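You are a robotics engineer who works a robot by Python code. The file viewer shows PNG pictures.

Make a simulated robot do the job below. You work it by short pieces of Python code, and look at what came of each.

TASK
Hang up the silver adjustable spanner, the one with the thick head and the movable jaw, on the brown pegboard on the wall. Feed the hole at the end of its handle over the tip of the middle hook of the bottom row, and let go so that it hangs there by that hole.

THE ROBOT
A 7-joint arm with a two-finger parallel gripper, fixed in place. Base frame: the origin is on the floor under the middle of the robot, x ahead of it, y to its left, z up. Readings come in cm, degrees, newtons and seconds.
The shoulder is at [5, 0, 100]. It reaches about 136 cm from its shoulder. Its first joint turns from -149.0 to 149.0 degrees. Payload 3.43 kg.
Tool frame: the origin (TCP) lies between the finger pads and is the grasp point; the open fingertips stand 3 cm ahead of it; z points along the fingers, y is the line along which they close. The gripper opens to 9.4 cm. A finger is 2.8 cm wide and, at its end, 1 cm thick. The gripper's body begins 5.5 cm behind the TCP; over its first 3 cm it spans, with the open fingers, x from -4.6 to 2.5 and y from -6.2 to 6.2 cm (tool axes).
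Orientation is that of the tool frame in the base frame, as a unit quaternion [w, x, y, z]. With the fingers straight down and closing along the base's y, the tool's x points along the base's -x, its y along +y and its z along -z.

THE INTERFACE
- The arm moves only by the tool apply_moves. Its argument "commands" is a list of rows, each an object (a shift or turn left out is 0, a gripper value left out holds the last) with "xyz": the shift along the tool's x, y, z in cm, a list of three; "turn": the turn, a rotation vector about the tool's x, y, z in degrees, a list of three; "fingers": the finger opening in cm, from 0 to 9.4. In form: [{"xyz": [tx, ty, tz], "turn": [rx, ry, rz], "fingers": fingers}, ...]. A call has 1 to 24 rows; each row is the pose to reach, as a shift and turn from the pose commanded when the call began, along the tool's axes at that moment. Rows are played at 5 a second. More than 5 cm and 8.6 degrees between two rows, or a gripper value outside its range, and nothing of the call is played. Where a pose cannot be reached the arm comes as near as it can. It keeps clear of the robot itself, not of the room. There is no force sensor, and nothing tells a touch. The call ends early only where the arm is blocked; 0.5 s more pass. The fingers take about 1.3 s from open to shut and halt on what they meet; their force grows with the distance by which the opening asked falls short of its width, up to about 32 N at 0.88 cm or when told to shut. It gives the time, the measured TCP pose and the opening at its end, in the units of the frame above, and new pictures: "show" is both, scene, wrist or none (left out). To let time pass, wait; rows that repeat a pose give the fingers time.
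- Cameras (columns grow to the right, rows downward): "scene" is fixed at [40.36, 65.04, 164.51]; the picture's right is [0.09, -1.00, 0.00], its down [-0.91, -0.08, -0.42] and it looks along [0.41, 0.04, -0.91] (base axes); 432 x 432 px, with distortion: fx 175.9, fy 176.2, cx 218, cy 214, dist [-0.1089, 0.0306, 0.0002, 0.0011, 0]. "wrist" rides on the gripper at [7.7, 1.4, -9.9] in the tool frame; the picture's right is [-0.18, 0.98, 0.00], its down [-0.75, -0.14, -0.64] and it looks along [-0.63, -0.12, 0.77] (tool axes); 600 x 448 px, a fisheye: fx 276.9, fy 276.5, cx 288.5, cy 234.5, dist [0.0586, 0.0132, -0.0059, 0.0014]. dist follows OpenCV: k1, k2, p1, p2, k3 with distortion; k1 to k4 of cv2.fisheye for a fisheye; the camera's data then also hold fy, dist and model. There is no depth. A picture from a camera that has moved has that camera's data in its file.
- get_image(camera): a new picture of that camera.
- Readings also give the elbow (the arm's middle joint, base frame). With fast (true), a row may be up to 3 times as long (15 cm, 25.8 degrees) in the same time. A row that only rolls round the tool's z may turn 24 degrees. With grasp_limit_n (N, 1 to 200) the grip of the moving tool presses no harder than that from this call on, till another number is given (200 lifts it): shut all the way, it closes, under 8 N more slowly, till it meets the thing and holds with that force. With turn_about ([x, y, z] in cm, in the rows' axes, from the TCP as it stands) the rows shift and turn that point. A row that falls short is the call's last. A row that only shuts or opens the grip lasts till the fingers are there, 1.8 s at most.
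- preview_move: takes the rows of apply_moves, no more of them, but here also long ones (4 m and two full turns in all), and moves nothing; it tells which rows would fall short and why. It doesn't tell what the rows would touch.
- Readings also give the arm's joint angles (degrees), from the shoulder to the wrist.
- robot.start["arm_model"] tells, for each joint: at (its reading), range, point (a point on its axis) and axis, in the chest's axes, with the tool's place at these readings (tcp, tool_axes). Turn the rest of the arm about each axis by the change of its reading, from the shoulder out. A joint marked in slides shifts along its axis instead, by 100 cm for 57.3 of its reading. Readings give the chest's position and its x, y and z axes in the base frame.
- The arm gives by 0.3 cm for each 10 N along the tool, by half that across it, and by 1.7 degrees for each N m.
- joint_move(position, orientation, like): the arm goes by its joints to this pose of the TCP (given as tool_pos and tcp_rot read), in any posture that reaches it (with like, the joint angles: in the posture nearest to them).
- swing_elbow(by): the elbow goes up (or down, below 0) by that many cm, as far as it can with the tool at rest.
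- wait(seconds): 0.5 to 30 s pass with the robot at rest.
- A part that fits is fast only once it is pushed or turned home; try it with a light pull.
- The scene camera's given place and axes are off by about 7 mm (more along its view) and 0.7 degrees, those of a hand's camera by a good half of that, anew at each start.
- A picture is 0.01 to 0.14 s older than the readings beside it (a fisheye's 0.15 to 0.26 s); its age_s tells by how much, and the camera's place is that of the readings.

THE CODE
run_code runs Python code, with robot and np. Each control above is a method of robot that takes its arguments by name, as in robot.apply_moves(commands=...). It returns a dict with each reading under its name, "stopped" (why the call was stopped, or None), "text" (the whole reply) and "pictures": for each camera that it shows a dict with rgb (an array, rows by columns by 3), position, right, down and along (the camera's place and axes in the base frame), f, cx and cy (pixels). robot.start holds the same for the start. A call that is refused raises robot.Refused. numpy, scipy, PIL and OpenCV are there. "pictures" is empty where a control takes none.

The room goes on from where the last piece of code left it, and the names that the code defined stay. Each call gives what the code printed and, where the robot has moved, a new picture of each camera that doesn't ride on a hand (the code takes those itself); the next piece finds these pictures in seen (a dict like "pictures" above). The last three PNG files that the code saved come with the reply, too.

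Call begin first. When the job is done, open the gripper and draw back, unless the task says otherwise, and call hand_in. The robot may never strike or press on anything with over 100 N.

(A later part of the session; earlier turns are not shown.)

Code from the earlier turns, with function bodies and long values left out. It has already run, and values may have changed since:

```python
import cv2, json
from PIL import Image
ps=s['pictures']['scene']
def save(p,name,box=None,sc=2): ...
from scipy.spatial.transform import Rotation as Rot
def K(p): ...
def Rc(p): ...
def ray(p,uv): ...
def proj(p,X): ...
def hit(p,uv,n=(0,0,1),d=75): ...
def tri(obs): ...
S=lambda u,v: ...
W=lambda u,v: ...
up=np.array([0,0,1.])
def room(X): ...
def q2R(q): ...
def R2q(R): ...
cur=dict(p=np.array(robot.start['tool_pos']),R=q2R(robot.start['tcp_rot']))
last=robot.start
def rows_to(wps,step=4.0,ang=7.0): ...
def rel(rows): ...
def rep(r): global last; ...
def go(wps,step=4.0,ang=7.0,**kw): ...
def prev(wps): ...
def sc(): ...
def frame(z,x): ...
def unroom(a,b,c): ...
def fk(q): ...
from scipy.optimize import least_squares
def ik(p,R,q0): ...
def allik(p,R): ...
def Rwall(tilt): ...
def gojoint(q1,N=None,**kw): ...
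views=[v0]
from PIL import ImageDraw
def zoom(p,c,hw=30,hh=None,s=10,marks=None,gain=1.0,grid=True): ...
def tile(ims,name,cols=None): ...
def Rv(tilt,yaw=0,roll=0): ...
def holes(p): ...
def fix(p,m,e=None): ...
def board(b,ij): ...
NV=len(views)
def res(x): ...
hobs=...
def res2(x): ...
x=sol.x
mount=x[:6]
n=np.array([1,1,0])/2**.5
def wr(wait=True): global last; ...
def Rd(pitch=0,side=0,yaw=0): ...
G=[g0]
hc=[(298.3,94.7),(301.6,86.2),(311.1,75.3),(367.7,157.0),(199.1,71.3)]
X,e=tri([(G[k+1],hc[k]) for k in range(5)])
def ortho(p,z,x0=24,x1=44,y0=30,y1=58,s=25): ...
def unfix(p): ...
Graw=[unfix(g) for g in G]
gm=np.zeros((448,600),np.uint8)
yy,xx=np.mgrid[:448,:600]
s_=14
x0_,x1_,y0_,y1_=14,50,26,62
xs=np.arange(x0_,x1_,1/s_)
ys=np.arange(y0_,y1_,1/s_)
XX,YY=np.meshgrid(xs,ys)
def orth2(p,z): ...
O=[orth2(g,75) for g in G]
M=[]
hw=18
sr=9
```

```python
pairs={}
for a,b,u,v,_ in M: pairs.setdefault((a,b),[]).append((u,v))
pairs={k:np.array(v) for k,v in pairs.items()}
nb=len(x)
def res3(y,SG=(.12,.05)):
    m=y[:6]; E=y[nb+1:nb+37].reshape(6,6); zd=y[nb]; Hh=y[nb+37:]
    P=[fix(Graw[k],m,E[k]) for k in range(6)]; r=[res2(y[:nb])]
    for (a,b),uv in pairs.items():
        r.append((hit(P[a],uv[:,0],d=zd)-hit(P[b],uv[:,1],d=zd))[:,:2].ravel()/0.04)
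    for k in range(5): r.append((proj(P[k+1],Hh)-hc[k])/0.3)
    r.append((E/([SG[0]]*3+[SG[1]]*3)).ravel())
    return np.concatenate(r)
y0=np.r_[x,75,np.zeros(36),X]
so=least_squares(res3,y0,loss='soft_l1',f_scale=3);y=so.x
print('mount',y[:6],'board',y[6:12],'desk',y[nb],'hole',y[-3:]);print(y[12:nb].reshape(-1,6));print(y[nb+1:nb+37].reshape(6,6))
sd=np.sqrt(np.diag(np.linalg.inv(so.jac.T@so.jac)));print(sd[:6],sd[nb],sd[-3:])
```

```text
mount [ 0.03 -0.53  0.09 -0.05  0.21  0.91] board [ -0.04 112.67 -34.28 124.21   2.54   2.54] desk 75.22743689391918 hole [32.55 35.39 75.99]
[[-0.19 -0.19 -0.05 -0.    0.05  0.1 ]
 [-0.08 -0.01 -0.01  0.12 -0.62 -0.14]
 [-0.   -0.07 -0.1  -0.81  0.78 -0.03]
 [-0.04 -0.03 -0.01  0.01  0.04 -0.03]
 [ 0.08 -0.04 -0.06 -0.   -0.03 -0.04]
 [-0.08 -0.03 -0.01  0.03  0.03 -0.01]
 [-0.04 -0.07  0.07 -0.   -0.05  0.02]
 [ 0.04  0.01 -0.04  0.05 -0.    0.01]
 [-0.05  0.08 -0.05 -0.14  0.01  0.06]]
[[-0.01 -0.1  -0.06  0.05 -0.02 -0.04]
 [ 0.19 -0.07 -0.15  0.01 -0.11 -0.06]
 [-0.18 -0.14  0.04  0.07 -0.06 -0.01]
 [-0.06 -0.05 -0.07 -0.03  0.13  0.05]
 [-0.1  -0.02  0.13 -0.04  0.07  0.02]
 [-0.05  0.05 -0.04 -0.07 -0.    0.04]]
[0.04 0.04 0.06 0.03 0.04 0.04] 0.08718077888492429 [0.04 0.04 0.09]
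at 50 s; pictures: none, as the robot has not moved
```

```python
mount=y[:6].copy(); x=y[:nb].copy(); EE=x[12:].reshape(-1,6); zd=y[nb]; hole0=y[-3:].copy()
V=[fix(views[k],mount,EE[k]) for k in range(NV)]
G=[fix(Graw[k],mount,y[nb+1:nb+37].reshape(6,6)[k]) for k in range(6)]
for nm,o in hobs.items():
    X,e=tri([(V[i],uv) for i,uv in o]); print(nm,X,room(X),e); globals()['h'+nm]=X
ax=np.array([np.sin(np.radians(7)),-np.cos(np.radians(7)),0])
Rg=frame([0,0,-1],ax); Rgr=Rd(2)
gp=hole0-7.4*ax; gp[2]=zd+0.12   # fingertip centre
tcp_g=gp-Rgr@[0,0,3]; print(tcp_g,ik(tcp_g,Rgr,last['joint angles']))
go([([35,44,84],Rd(2,0,-30)),([33,44,84],Rgr),(tcp_g+[0,0,3],Rgr)])
def grip(f,**kw):
    r=robot.apply_moves(commands=[dict(fingers=f)],**kw); rep(r); return r
grip(5.0)
g=wr(); 
tp,tR=g['tp'],g['tR']
mk=[tp+tR@[sx*1.4,sy*2.5,3] for sx in(-1,1) for sy in(-1,1)]+[hole0-k*ax for k in (0,3,7.4,11)]
zoom(g,(300,150),hw=150,s=4,marks=proj(g,mk),gain=1.3).save('z.png')
```

```text
tip [ 98.07  49.55 127.  ] [104.38 -34.31 127.  ] [0.5, 0.5, 0.3, 0.3, 0.2, 0.4, 0.1, 0.4, 0.1]
bend [ 98.64  50.18 125.25] [105.23 -34.27 125.25] [0.2, 0.2, 0.5, 0.3, 0.5, 0.3, 0.1, 0.4]
root [103.44  55.07 124.84] [112.09 -34.2  124.84] [0.5, 0.3, 0.3, 0.5]
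[31.64 42.83 78.35] (array([-58.61,  88.09,   0.29,   0.29,  -1.24, -89.67, -38.36]), np.float64(4.646551600963219e-21))
t 52.8 pos [31.49 42.88 81.18] room [52.59  8.05 81.18] err [-0.15  0.05 -0.17] [ 0.1   0.36 -0.05] open 9.4 J [-58.9, 91.2, 0.4, 0.2, -1.6, -93.1, -38.2] stop None
t 54.0 pos [31.49 42.86 81.22] room [52.57  8.04 81.22] err [-0.15  0.03 -0.13] [ 0.1   0.36 -0.05] open 5.07 J [-58.9, 91.3, 0.4, 0.2, -1.6, -93.1, -38.2] stop None
crop origin 150 0 scale 4
at 55 s; pictures: scene, z.png
```

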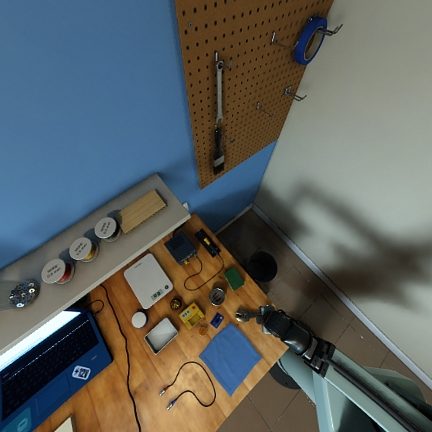

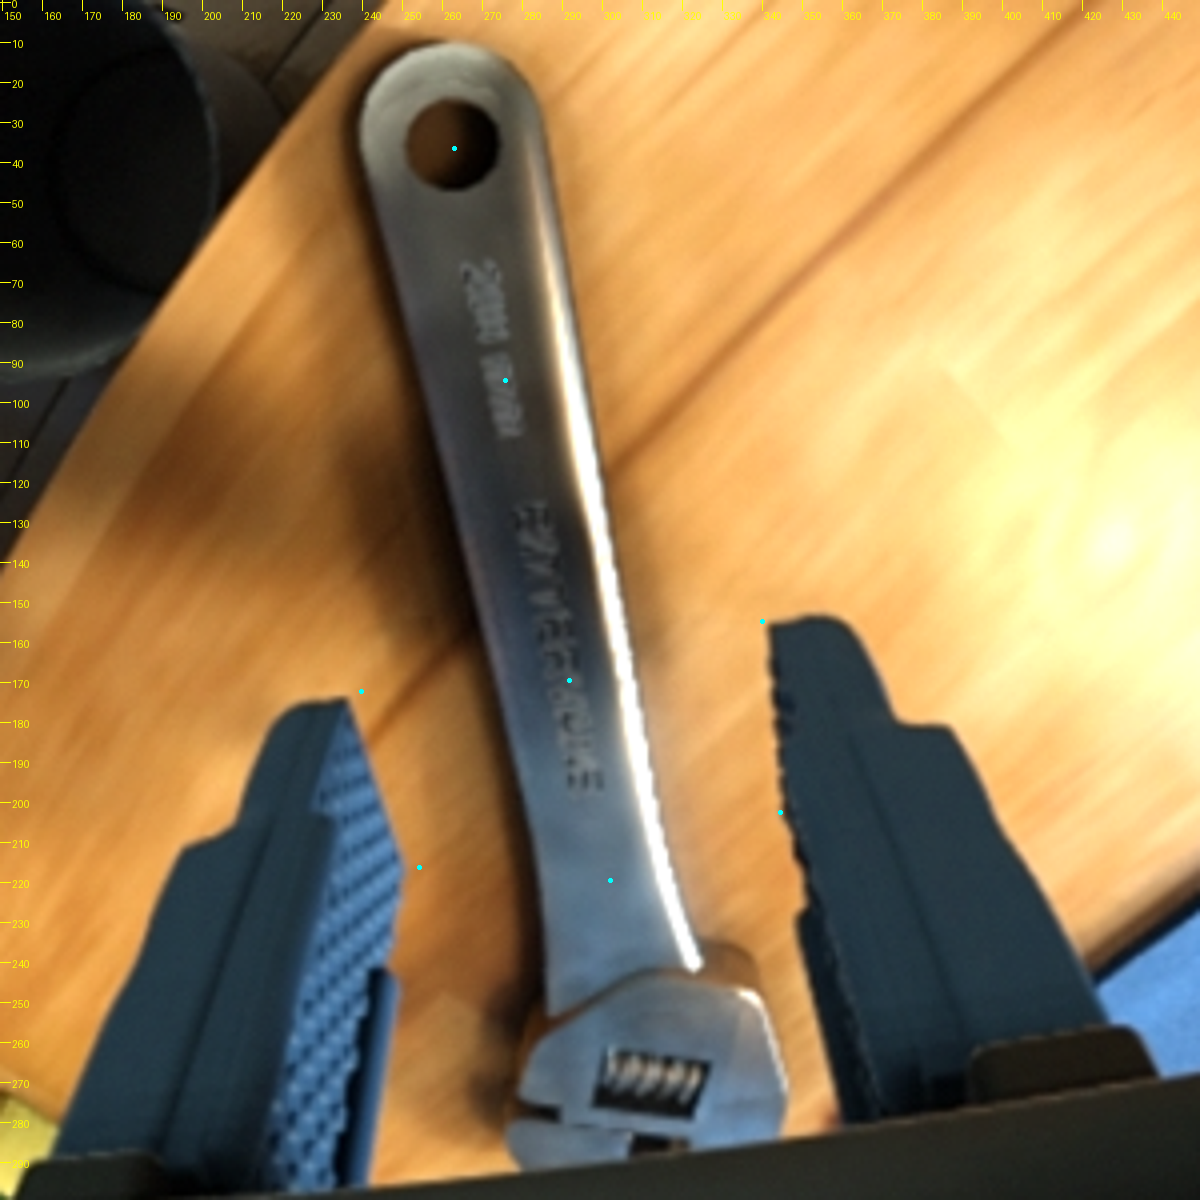

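```python
go([(tcp_g+[0.05,0,1.0],Rgr)],step=1)
go([(tcp_g+[0.05,0,0.15],Rgr)],step=0.4)
g=wr(); tp,tR=g['tp'],g['tR']; print(tp+tR@[1.4,0,3],tp+tR@[-1.4,0,3])
mk=[tp+tR@[sx*1.4,sy*2.5,3] for sx in(-1,1) for sy in(-1,1)]+[hole0-k*ax for k in (0,3,7.4,11)]
zoom(g,(300,150),hw=150,s=4,marks=proj(g,mk),gain=1.3).save('z.png')
```

```text
t 55.6 pos [31.56 42.88 79.09] room [52.64  8.   79.09] err [-0.13  0.05 -0.26] [ 0.1   0.36 -0.05] open 5.07 J [-58.8, 89.0, 0.4, 0.2, -1.6, -90.9, -38.2] stop None
t 56.4 pos [31.71 42.91 78.36] room [52.76  7.92 78.36] err [ 0.02  0.08 -0.14] [ 0.1   0.36 -0.05] open 5.07 J [-58.7, 88.2, 0.4, 0.3, -1.6, -90.0, -38.3] stop None
[31.89 41.39 75.42] [31.55 44.17 75.3 ]
crop origin 150 0 scale 4
at 57 s; pictures: scene, z.png
```

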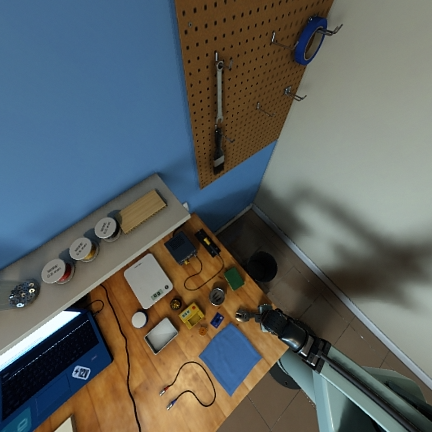

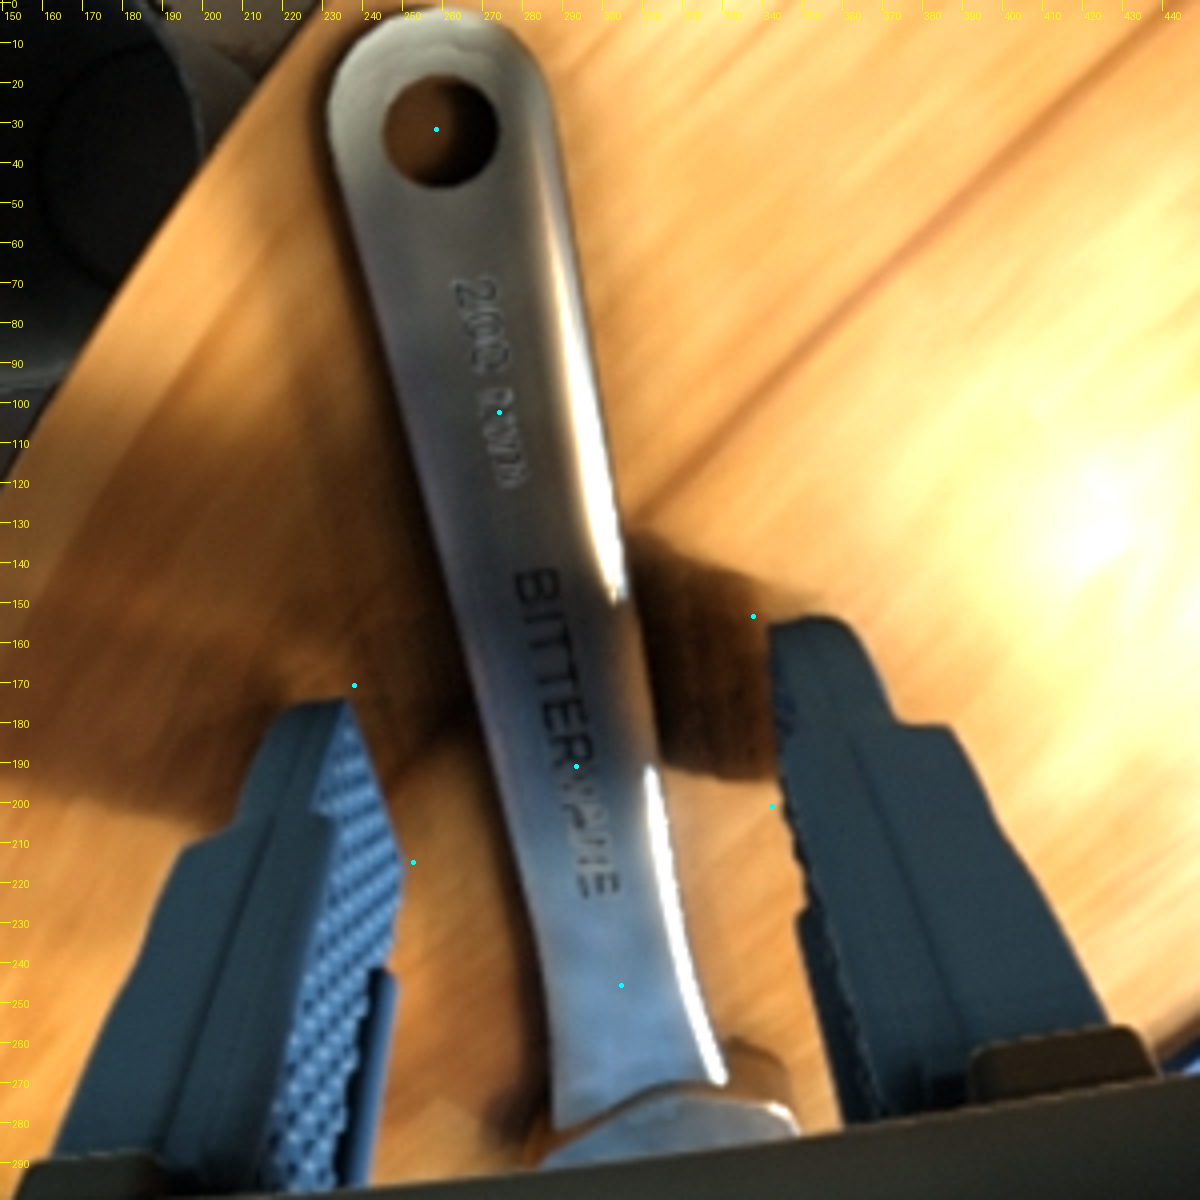

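```python
go([(cur['p']-0.3*ax,Rgr),(cur['p']-0.3*ax-[0,0,0.2],Rgr)],step=0.4)
g=wr(); tp,tR=g['tp'],g['tR']; print(tp+tR@[1.4,0,3],tp+tR@[-1.4,0,3])
mk=[tp+tR@[sx*1.4,sy*2.5,3] for sx in(-1,1) for sy in(-1,1)]+[hole0-k*ax for k in (0,3,7.4,11)]
zoom(g,(300,150),hw=150,s=4,marks=proj(g,mk),gain=1.3).save('z.png')
```

```text
t 57.7 pos [31.65 43.21 78.11] room [52.93  8.17 78.11] err [-0.    0.08 -0.19] [ 0.1   0.36 -0.05] open 5.07 J [-58.9, 87.9, 0.5, 0.3, -1.6, -89.7, -38.0] stop None
[31.83 41.69 75.19] [31.49 44.47 75.07]
crop origin 150 0 scale 4
at 58 s; pictures: scene, z.png
```

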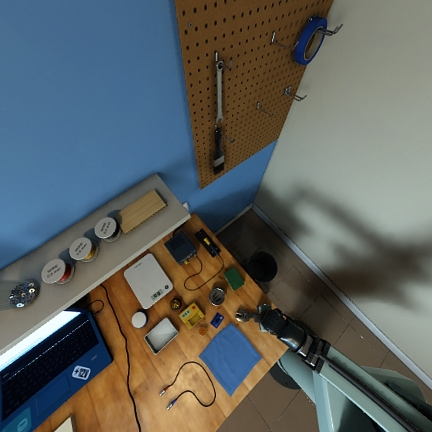

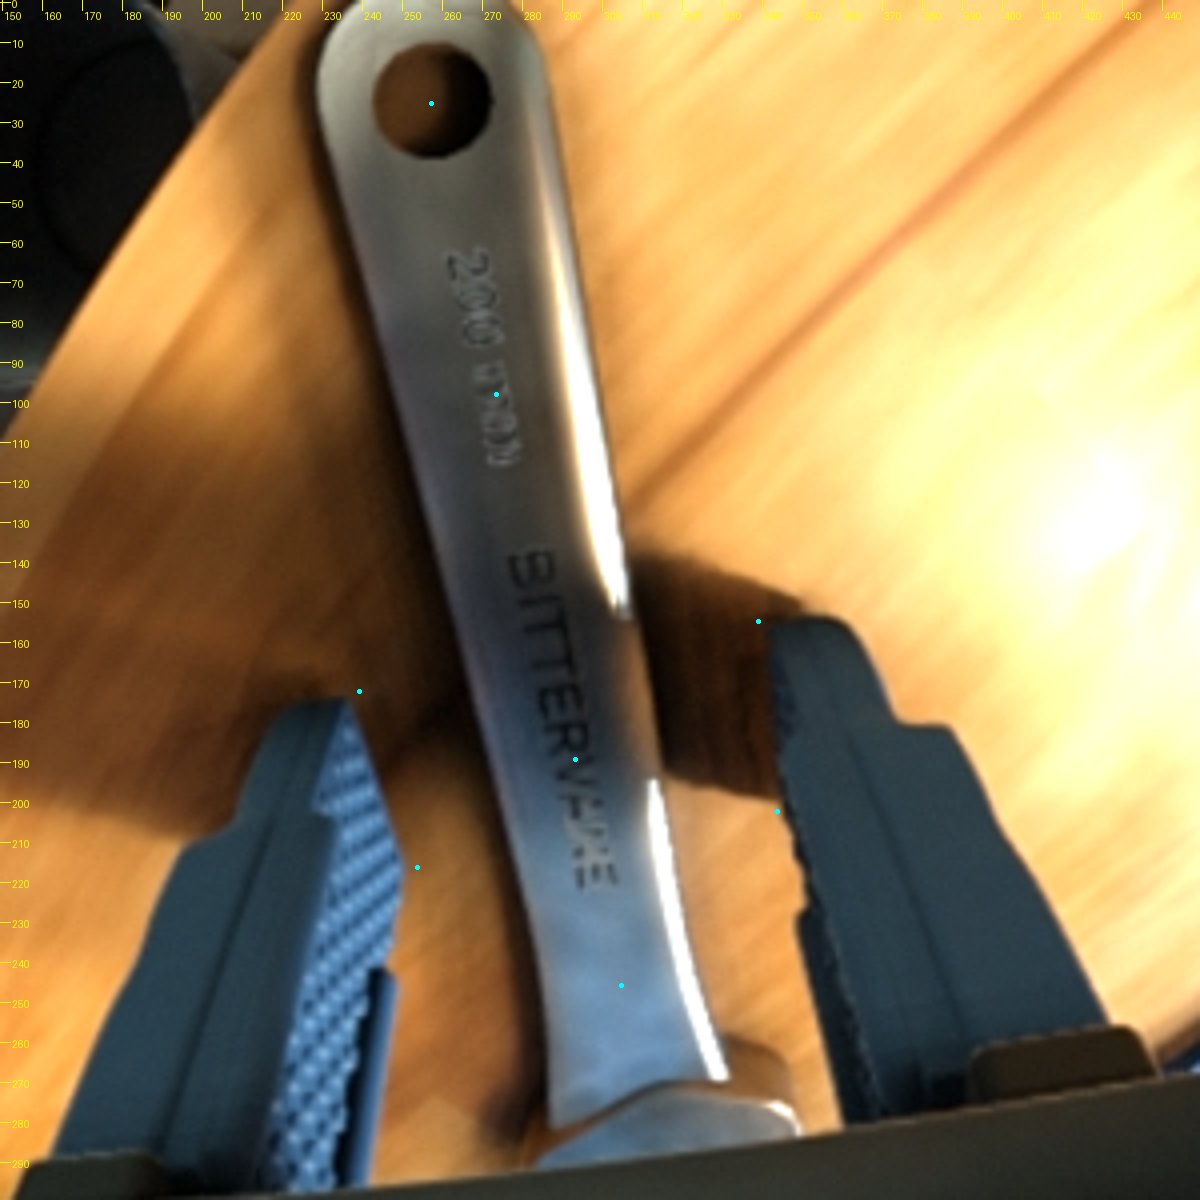

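```python
g_open=g
grip(3.0); grip(0.0)
g1=wr()
go([(cur['p']+[0,0,1.5],Rgr)],step=0.4)
g2=wr(); robot.wait(seconds=2); g3=wr()
tile([zoom(k,(290,150),hw=100,hh=150,s=3,gain=1.3) for k in (g1,g2,g3)],'z.png')
```

```text
t 59.3 pos [31.64 43.2  78.13] room [52.92  8.17 78.13] err [-0.01  0.07 -0.17] [ 0.1   0.36 -0.05] open 2.95 J [-58.9, 87.9, 0.5, 0.3, -1.6, -89.7, -38.0] stop None
t 60.3 pos [31.63 43.2  78.13] room [52.91  8.18 78.13] err [-0.02  0.07 -0.17] [ 0.1   0.36 -0.05] open 2.1 J [-58.9, 87.9, 0.5, 0.3, -1.6, -89.7, -38.0] stop None
t 62.0 pos [31.77 43.   79.67] room [52.87  7.94 79.67] err [ 0.12 -0.13 -0.13] [0.   0.6  0.03] open 2.1 J [-58.9, 89.6, 0.5, 0.3, -1.6, -91.5, -38.2] stop None
crop origin 190 0 scale 3
crop origin 190 0 scale 3
crop origin 190 0 scale 3
at 65 s; pictures: scene, z.png
```

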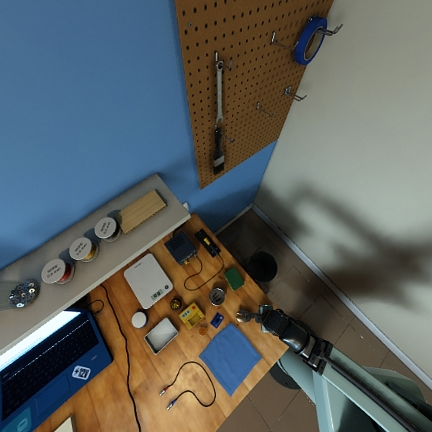

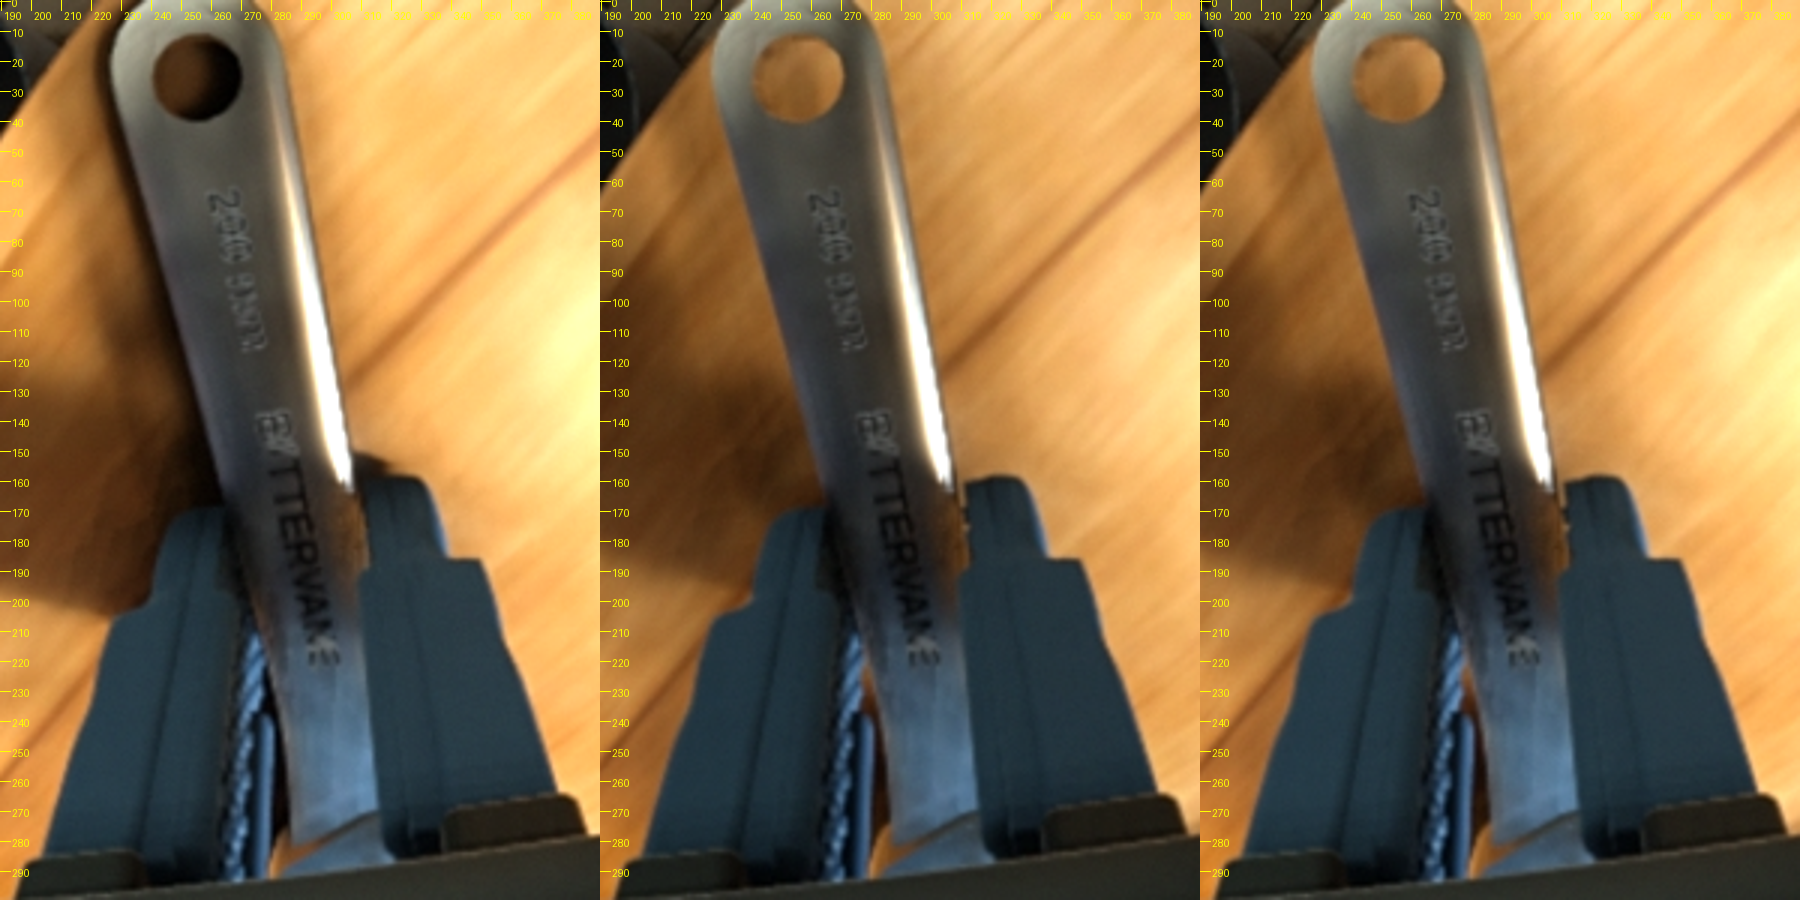

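```python
def toolcam(p):
    q=dict(p); Rt=p['tR']; q['position']=Rt.T@(p['position']-p['tp']); q['right'],q['down'],q['along']=(Rt.T@Rc(p)).T; return q
TC=toolcam(g_open)
print('cam in tool',np.mean([toolcam(k)['position'] for k in (g_open,g1,g2,g3,g)],0))
h_t=g_open['tR'].T@(hole0-g_open['tp']); print('hole top in tool',h_t)
go([(np.array([33,44,88]),Rgr),(np.array([38,46,100]),Rgr)],step=2)
Rt=Rwall(55); pA=htip-n*14+up*2-Rt@h_t
q=ik(pA,Rt,[-24,117,10,10,12,-85,160])[0];print(q,room(pA))
wps=gojoint(q,N=48); 
print(np.array([np.r_[room(p),room(p+R@[-12.5,0,2.5]),room(p+R@[9,0,2.5])] for p,R in wps[::4]]))
```

```text
cam in tool [ 7.06  1.24 -9.38]
hole top in tool [7.77 0.06 2.46]
t 68.1 pos [38.06 46.15 99.79] room [59.55  5.72 99.79] err [ 0.06  0.15 -0.21] [ 0.11  0.2  -0.05] open 2.1 J [-54.9, 109.1, 3.1, 3.0, -1.6, -110.7, -42.6] stop None
[-20.56 120.02  10.24  10.24  13.74 -87.58 158.99] [ 82.61 -34.25 126.56]
[[ 60.28   5.22 100.28  68.75  14.32  97.47  54.13  -1.44  98.01]
 [ 63.21   3.08 101.93  74.33   8.94  99.82  55.34  -1.13  99.14]
 [ 66.02   0.68 103.68  78.53   2.61 102.26  57.35  -0.61 100.43]
 [ 68.68  -1.99 105.56  81.19  -4.21 104.6   60.23  -0.2  101.99]
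 [ 71.17  -4.9  107.54  82.32 -11.03 106.71  63.94  -0.23 103.92]
 [ 73.48  -8.04 109.64  82.08 -17.38 108.5   68.3   -1.03 106.28]
 [ 75.58 -11.41 111.84  80.8  -22.89 109.95  73.05  -2.85 109.1 ]
 [ 77.44 -14.99 114.16  78.88 -27.28 111.1   77.87  -5.84 112.32]
 [ 79.06 -18.76 116.58  76.79 -30.47 112.07  82.38 -10.06 115.88]
 [ 80.4  -22.7  119.1   74.95 -32.49 113.03  86.23 -15.42 119.63]
 [ 81.47 -26.79 121.73  73.75 -33.58 114.18  89.14 -21.75 123.42]
 [ 82.23 -31.01 124.45  73.42 -34.05 115.76  90.9  -28.75 127.09]]
at 68 s; pictures: scene
```

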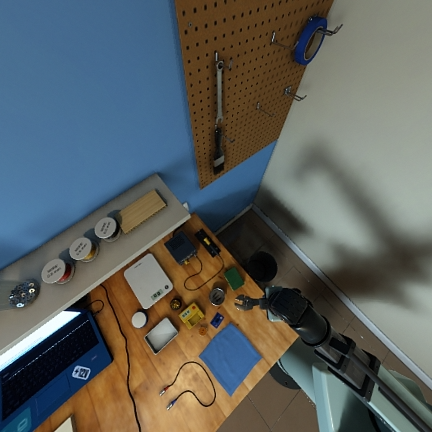

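```python
print('shelf corner',[room(hit(ps,S(572,648),d=z)) for z in(95,100,105)])
go(wps+[(pA,Rt)])
a0=wr(); save(a0,'w.png')
zoom(a0,(290,150),hw=100,hh=150,s=3,gain=1.3,marks=proj(a0,[htip,hbend,hroot])).save('z.png')
```

```text
shelf corner [array([105.99,   6.91,  95.  ]), array([103.73,   7.67, 100.  ]), array([101.47,   8.42, 105.  ])]
t 78.8 pos [ 82.81  34.41 126.39] room [ 82.89 -34.22 126.39] err [ 0.18  0.22 -0.17] [-0.23 -0.1  -0.03] open 2.1 J [-20.8, 119.8, 10.4, 10.2, 13.4, -87.4, 159.0] stop None
crop origin 190 0 scale 3
at 79 s; pictures: scene, w.png, z.png
```

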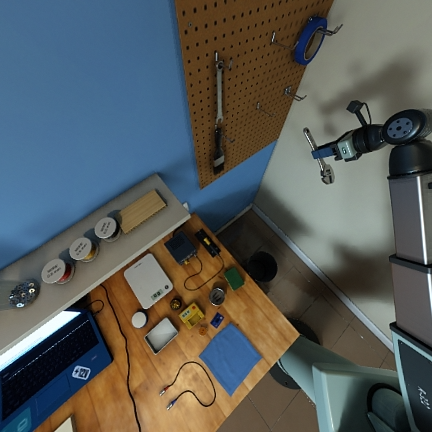

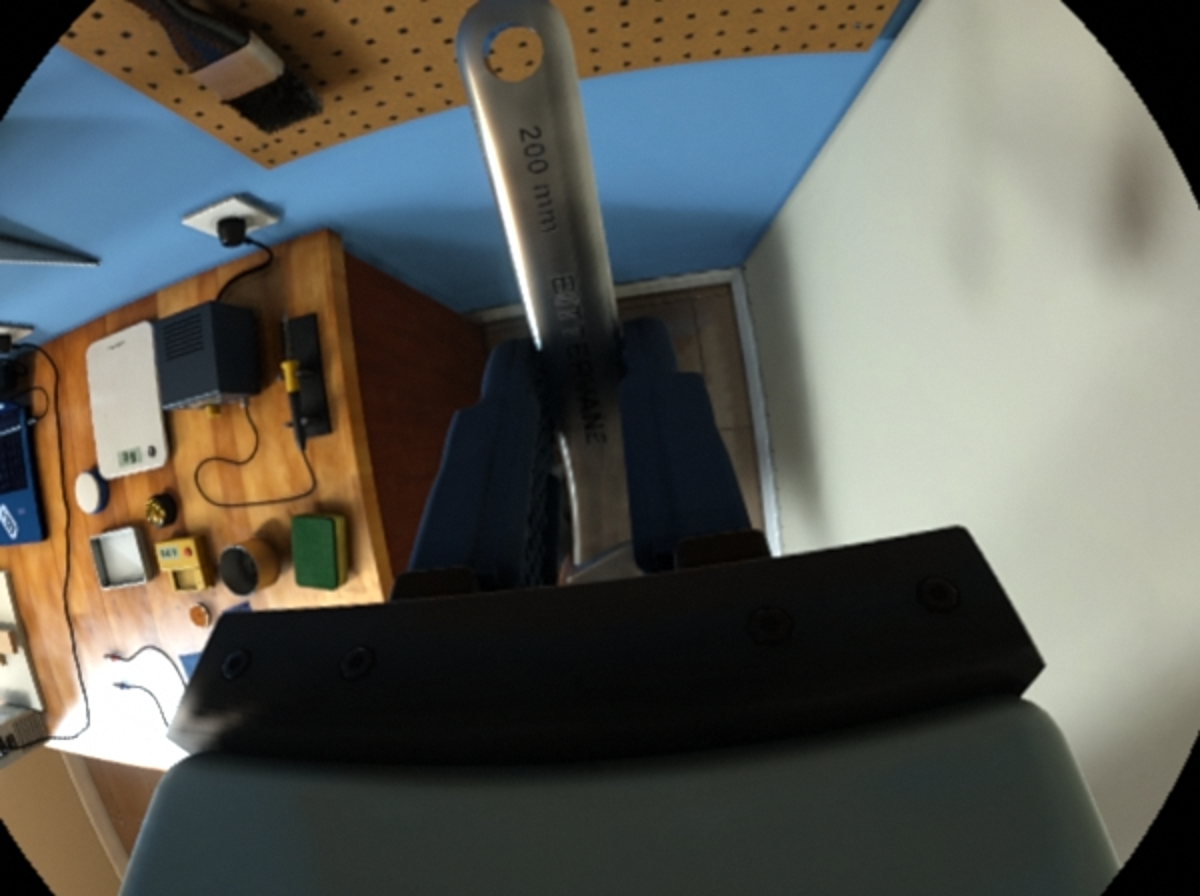

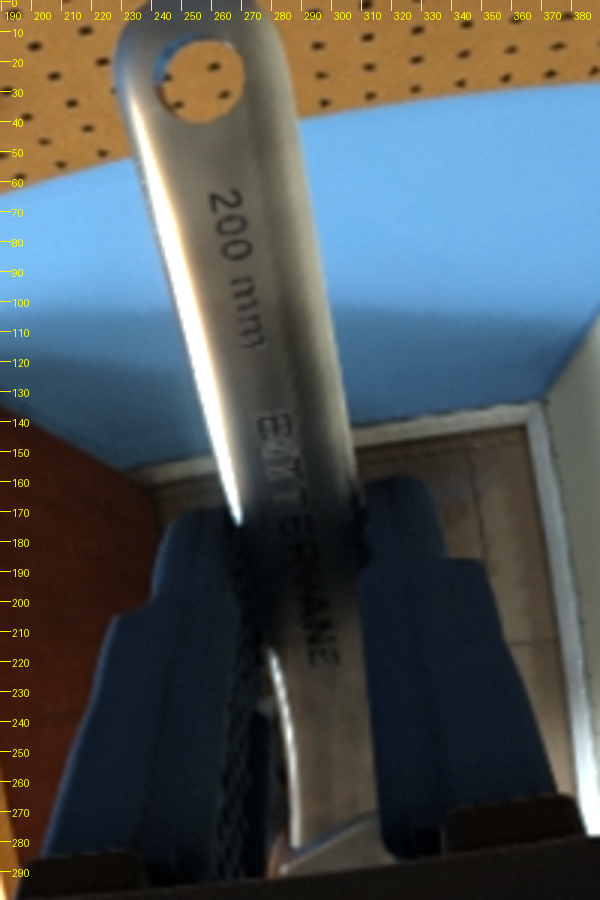

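```python
tcs=[toolcam(k) for k in (g_open,g1,g2,g3,g,a0)]
TC=dict(tcs[0]); TC['position']=np.mean([t['position'] for t in tcs],0)
Rm=Rot.from_matrix([Rc(t) for t in tcs]).mean().as_matrix(); TC['right'],TC['down'],TC['along']=Rm.T
print([t['position'] for t in tcs])
def circ(c,r=0.565,N=16,ax=np.eye(3)):
    a=np.linspace(0,2*np.pi,N,endpoint=False); return np.array(c)+r*(np.outer(np.cos(a),ax[:,0])+np.outer(np.sin(a),ax[:,1]))
tile([zoom(k,(256,26),hw=25,s=12,gain=1.5,marks=proj(TC,circ(h_t))) for k in (g_open,g3,a0)],'z.png')
save(sc(),'s.png',box=(290,100,390,200),sc=9)
```

```text
[array([ 7.1 ,  1.21, -9.4 ]), array([ 7.1 ,  1.21, -9.41]), array([ 7.01,  1.3 , -9.34]), array([ 7.01,  1.29, -9.33]), array([ 7.1 ,  1.21, -9.4 ]), array([ 7.05,  1.13, -9.25])]
crop origin 231 1 scale 12
crop origin 231 1 scale 12
crop origin 231 1 scale 12
at 79 s; pictures: z.png, s.png
```

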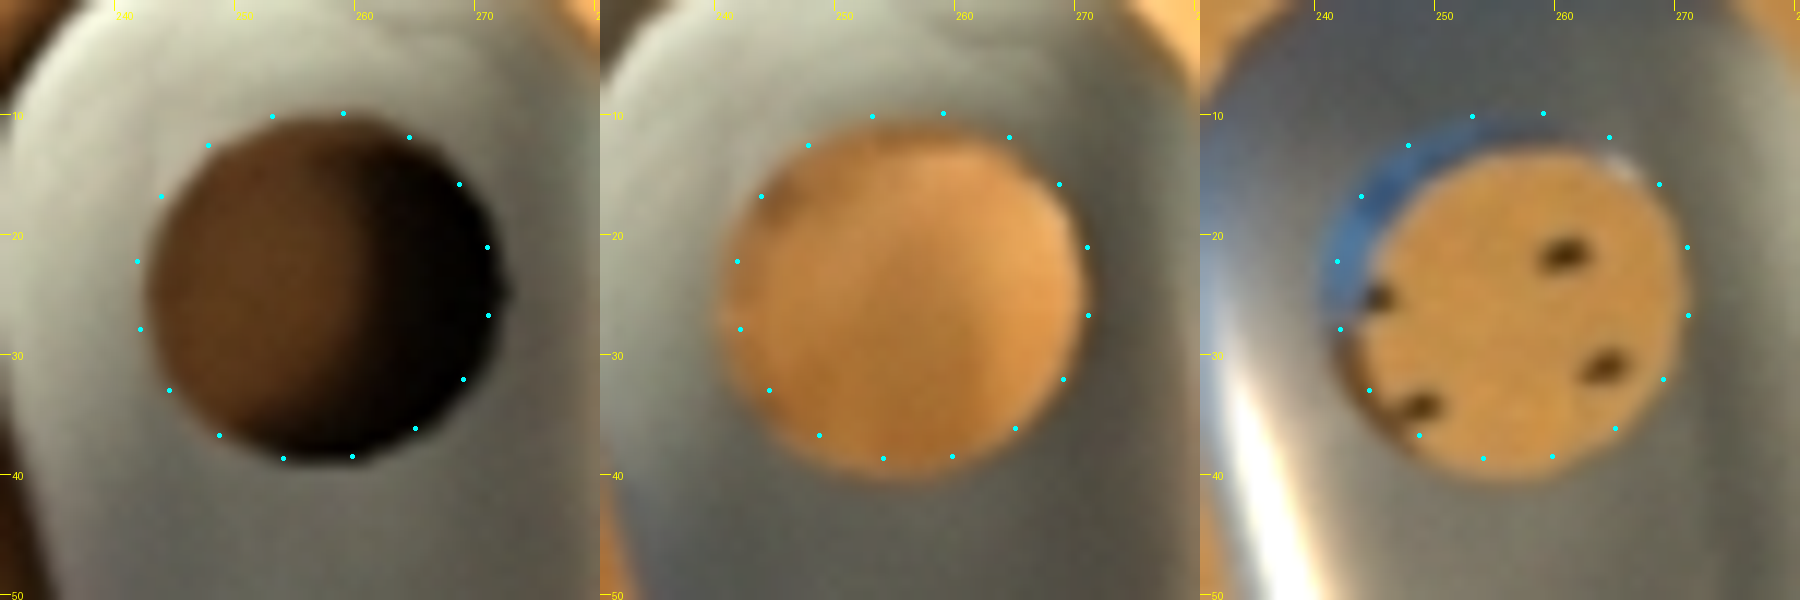

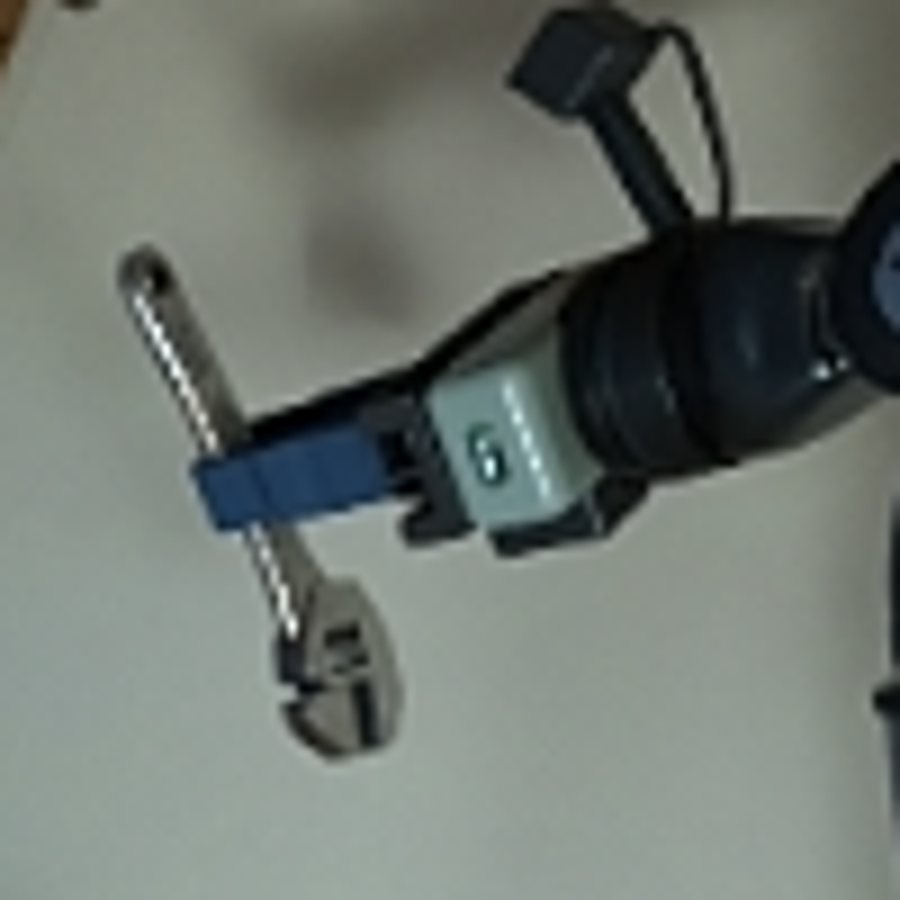

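```python
hf=hit(TC,(255.65,25.6),d=2.07); print(hf, hit(TC,(257.5,26.8),d=2.97), proj(TC,hf+[0,0,.9]))
hm=hf+[0,0,.45]
dt=(htip-hbend)/np.linalg.norm(htip-hbend); ds=(hbend-hroot)/np.linalg.norm(hbend-hroot); print(room(dt),room(ds))
off=np.zeros(3)
def pose(c,tilt): R=Rwall(tilt); return (c+off-R@hm,R)
go([pose(htip+dt*3.0-n*3,58),pose(htip+dt*3.0,58)],step=1.5)
def look(name='z.png',sbox=(255,75,315,135)):
    a=wr(); print('hole mid rel tip (room)',room(a['tp']+a['tR']@hm-htip))
    z=zoom(a,(256,34),hw=34,s=12,gain=1.5,marks=np.r_[proj(a,[htip,hbend]),proj(TC,circ(hf,.575))])
    s=sc(); im=Image.fromarray(np.clip(s['rgb']*1.6,0,255).astype(np.uint8)).crop(sbox).resize((816,816),Image.BICUBIC)
    tile([z,im],name); return a
a1=look()
```

```text
[7.71 0.05 2.07] [7.7  0.02 2.97] [258.2   26.31]
[-0.44 -0.02  0.9 ] [-1.   -0.01  0.06]
t 81.8 pos [ 91.68  43.4  127.77] room [ 95.52 -34.14 127.77] err [0.11 0.35 0.02] [-0.16 -0.03 -0.07] open 2.1 J [-24.4, 117.2, 13.7, 13.6, 10.6, -86.8, 161.6] stop None
hole mid rel tip (room) [-1.02  0.13  2.7 ]
crop origin 222 0 scale 12
at 82 s; pictures: scene, z.png
```

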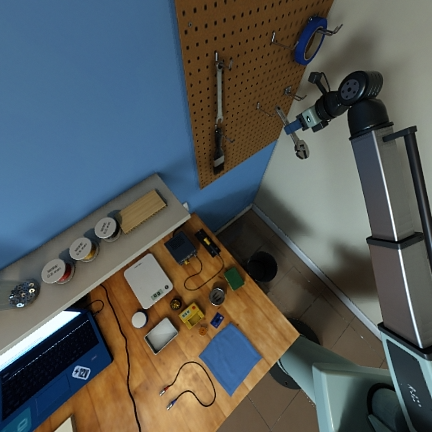

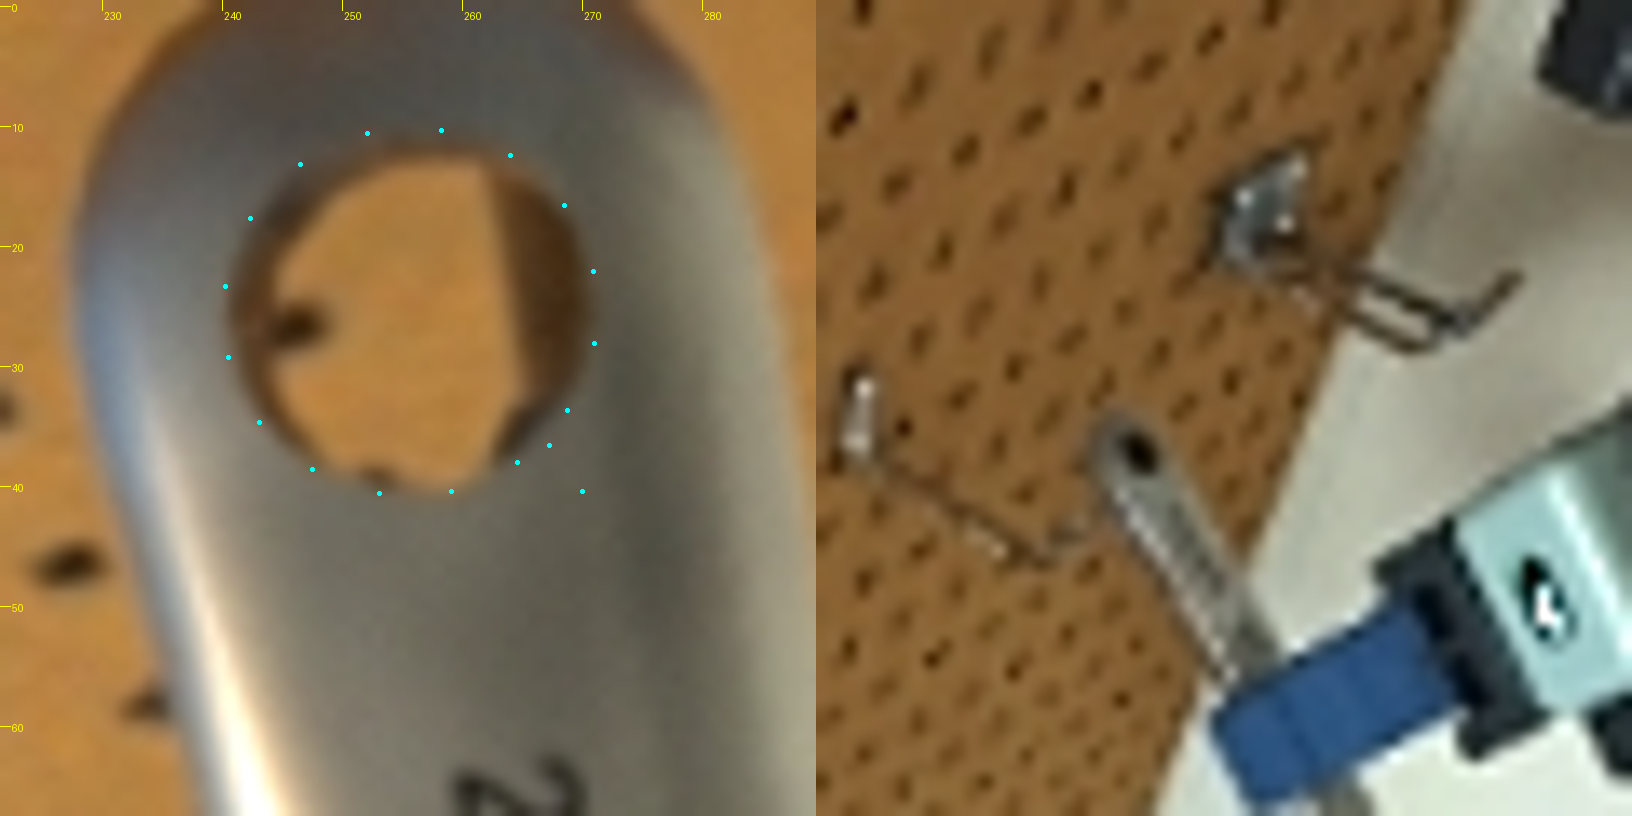

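```python
bb=x[6:12].copy()
II=np.array([(i,j) for i in range(-11,11) for j in range(-8,10)]); BP=board(bb,II)
def locate(a):
    h=holes(a); e=np.zeros(6); z6=np.zeros(6)
    for th in (5,2,1.3):
        P=proj(fix(a,z6,e),BP); D=np.linalg.norm(h[:,None]-P[None],axis=2); j=D.argmin(1); Ds=np.sort(D,1); ok=(Ds[:,0]<th)&(Ds[:,1]>2*Ds[:,0])&(Ds[:,1]>5)
        e=least_squares(lambda e:np.r_[(proj(fix(a,z6,e),BP[j[ok]])-h[ok]).ravel()/.45,e/[.15,.15,.15,.1,.1,.1]],e,loss='soft_l1').x
    b=fix(a,z6,e); R=Rc(b)@Rc(TC).T; b['tR']=R; b['tp']=b['position']-R@TC['position']
    print('located with',ok.sum(),'corr',e,'rms',(proj(b,BP[j[ok]])-h[ok]).std().round(2)); return b
def look(name='z.png',sbox=(250,80,305,135)):
    a=locate(wr()); c=a['tp']+a['tR']@hm; cc=cur['p']+cur['R']@hm-off
    print('hole mid rel tip (room)',room(c-htip),'rel bend',room(c-hbend),'minus wanted',room(c-cc),'tip in hole frame',a['tR'].T@(htip-c)); a['c']=c;a['dev']=c-cc
    z=zoom(a,(256,34),hw=34,s=12,gain=1.5,marks=np.r_[proj(a,[htip,hbend]),proj(TC,circ(hf,.575))])
    s=sc(); im=Image.fromarray(np.clip(s['rgb']*1.6,0,255).astype(np.uint8)).crop(sbox).resize((816,816),Image.BICUBIC)
    tile([z,im],name); return a
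b=locate(a1); dev=b['tp']+b['tR']@hm-(htip+dt*3); print(room(dev))
off=-dev
go([pose(htip+dt*1.5,58)],step=0.5)
a2=look()
```

```text
located with 78 corr [ 0.03 -0.04 -0.   -0.01 -0.01 -0.03] rms 0.35
[ 0.21  0.15 -0.1 ]
t 83.4 pos [ 92.02  43.52 126.3 ] room [ 95.84 -34.29 126.3 ] err [ 0.04  0.24 -0.2 ] [-0.16 -0.03 -0.07] open 2.1 J [-24.4, 116.4, 13.7, 13.5, 10.6, -86.0, 161.5] stop None
located with 76 corr [ 0.06 -0.14  0.01 -0.1  -0.13  0.05] rms 0.33
hole mid rel tip (room) [-0.73 -0.07  1.32] rel bend [-1.58 -0.11  3.07] minus wanted [-0.07 -0.05 -0.02] tip in hole frame [-0.09 -0.08  1.51]
crop origin 222 0 scale 12
at 84 s; pictures: scene, z.png
```

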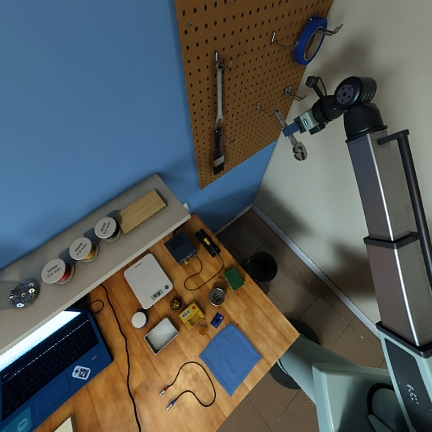

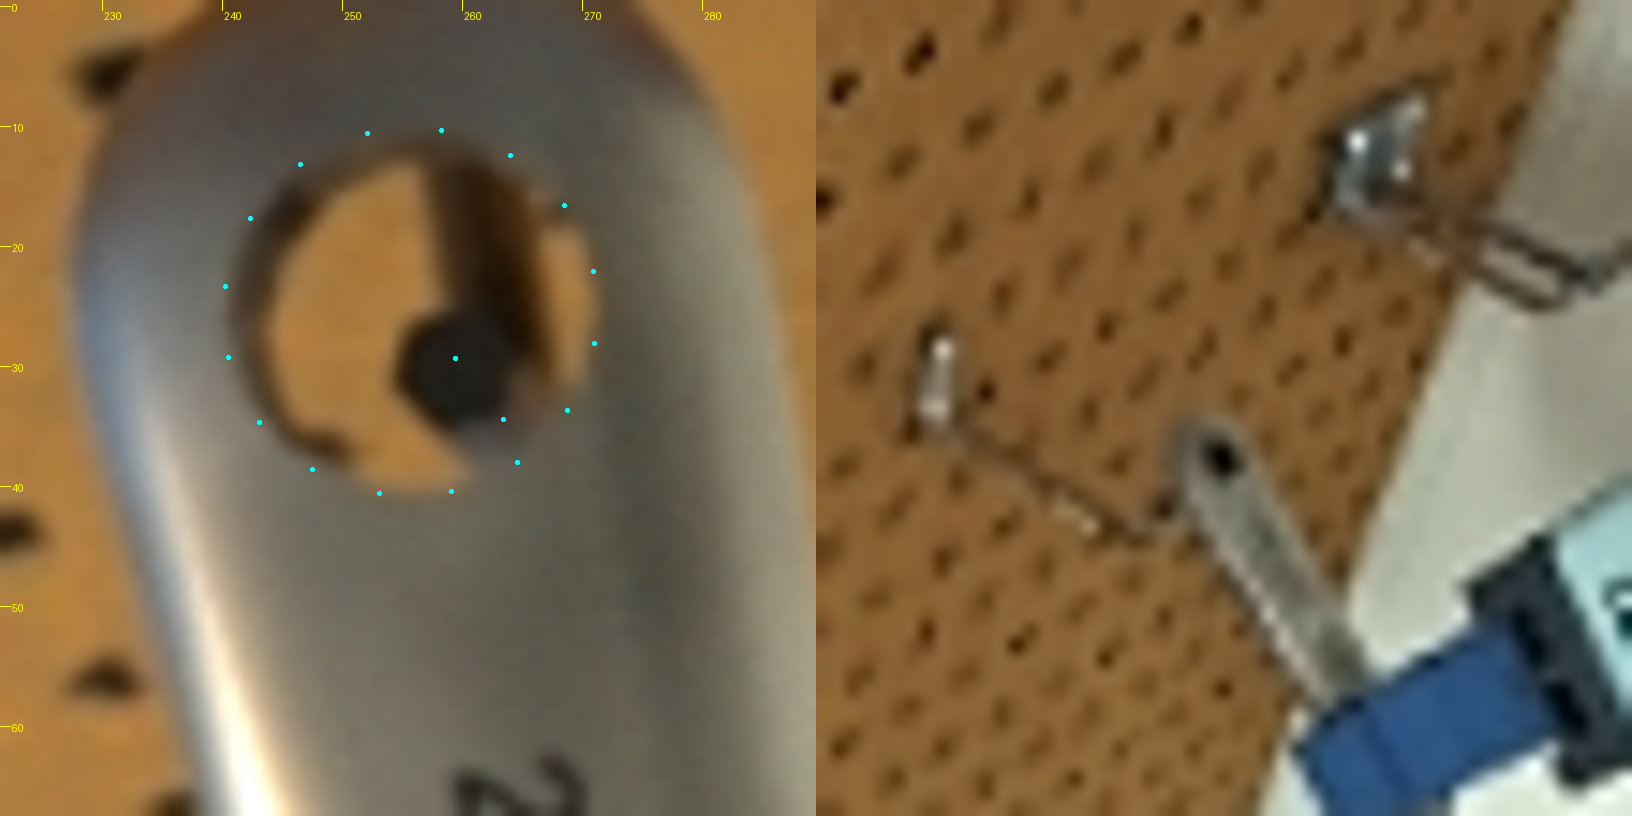

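```python
off=off-0.6*a2['dev']-0.04*Rwall(58)[:,0]
go([pose(htip+dt*0.6,58)],step=0.3)
a3=look('z1.png')
if np.linalg.norm((a3['tR'].T@(htip-a3['c']))[:2])<0.2:
    go([pose(htip-dt*0.6,58)],step=0.25)
    a4=look('z2.png')
```

```text
t 85.0 pos [ 92.31  43.73 125.45] room [ 96.19 -34.35 125.45] err [ 0.08  0.13 -0.23] [-0.06  0.02 -0.04] open 2.1 J [-24.5, 115.9, 13.7, 13.5, 10.6, -85.5, 161.5] stop None
located with 78 corr [ 0.09 -0.03  0.01 -0.07 -0.13 -0.07] rms 0.34
hole mid rel tip (room) [-0.28 -0.08  0.55] rel bend [-1.13 -0.12  2.3 ] minus wanted [-0.02 -0.07  0.01] tip in hole frame [-0.05 -0.08  0.61]
crop origin 222 0 scale 12
t 86.9 pos [ 92.71  44.09 124.42] room [ 96.73 -34.38 124.42] err [ 0.12  0.1  -0.18] [-0.06  0.02 -0.04] open 2.1 J [-24.6, 115.1, 13.6, 13.5, 10.5, -84.7, 161.5] stop None
located with 79 corr [ 0.14 -0.03  0.03 -0.08 -0.04 -0.02] rms 0.34
hole mid rel tip (room) [ 0.23 -0.05 -0.64] rel bend [-0.62 -0.09  1.11] minus wanted [-0.03 -0.06 -0.1 ] tip in hole frame [ 0.14 -0.05 -0.66]
crop origin 222 0 scale 12
at 88 s; pictures: scene, z1.png, z2.png
```

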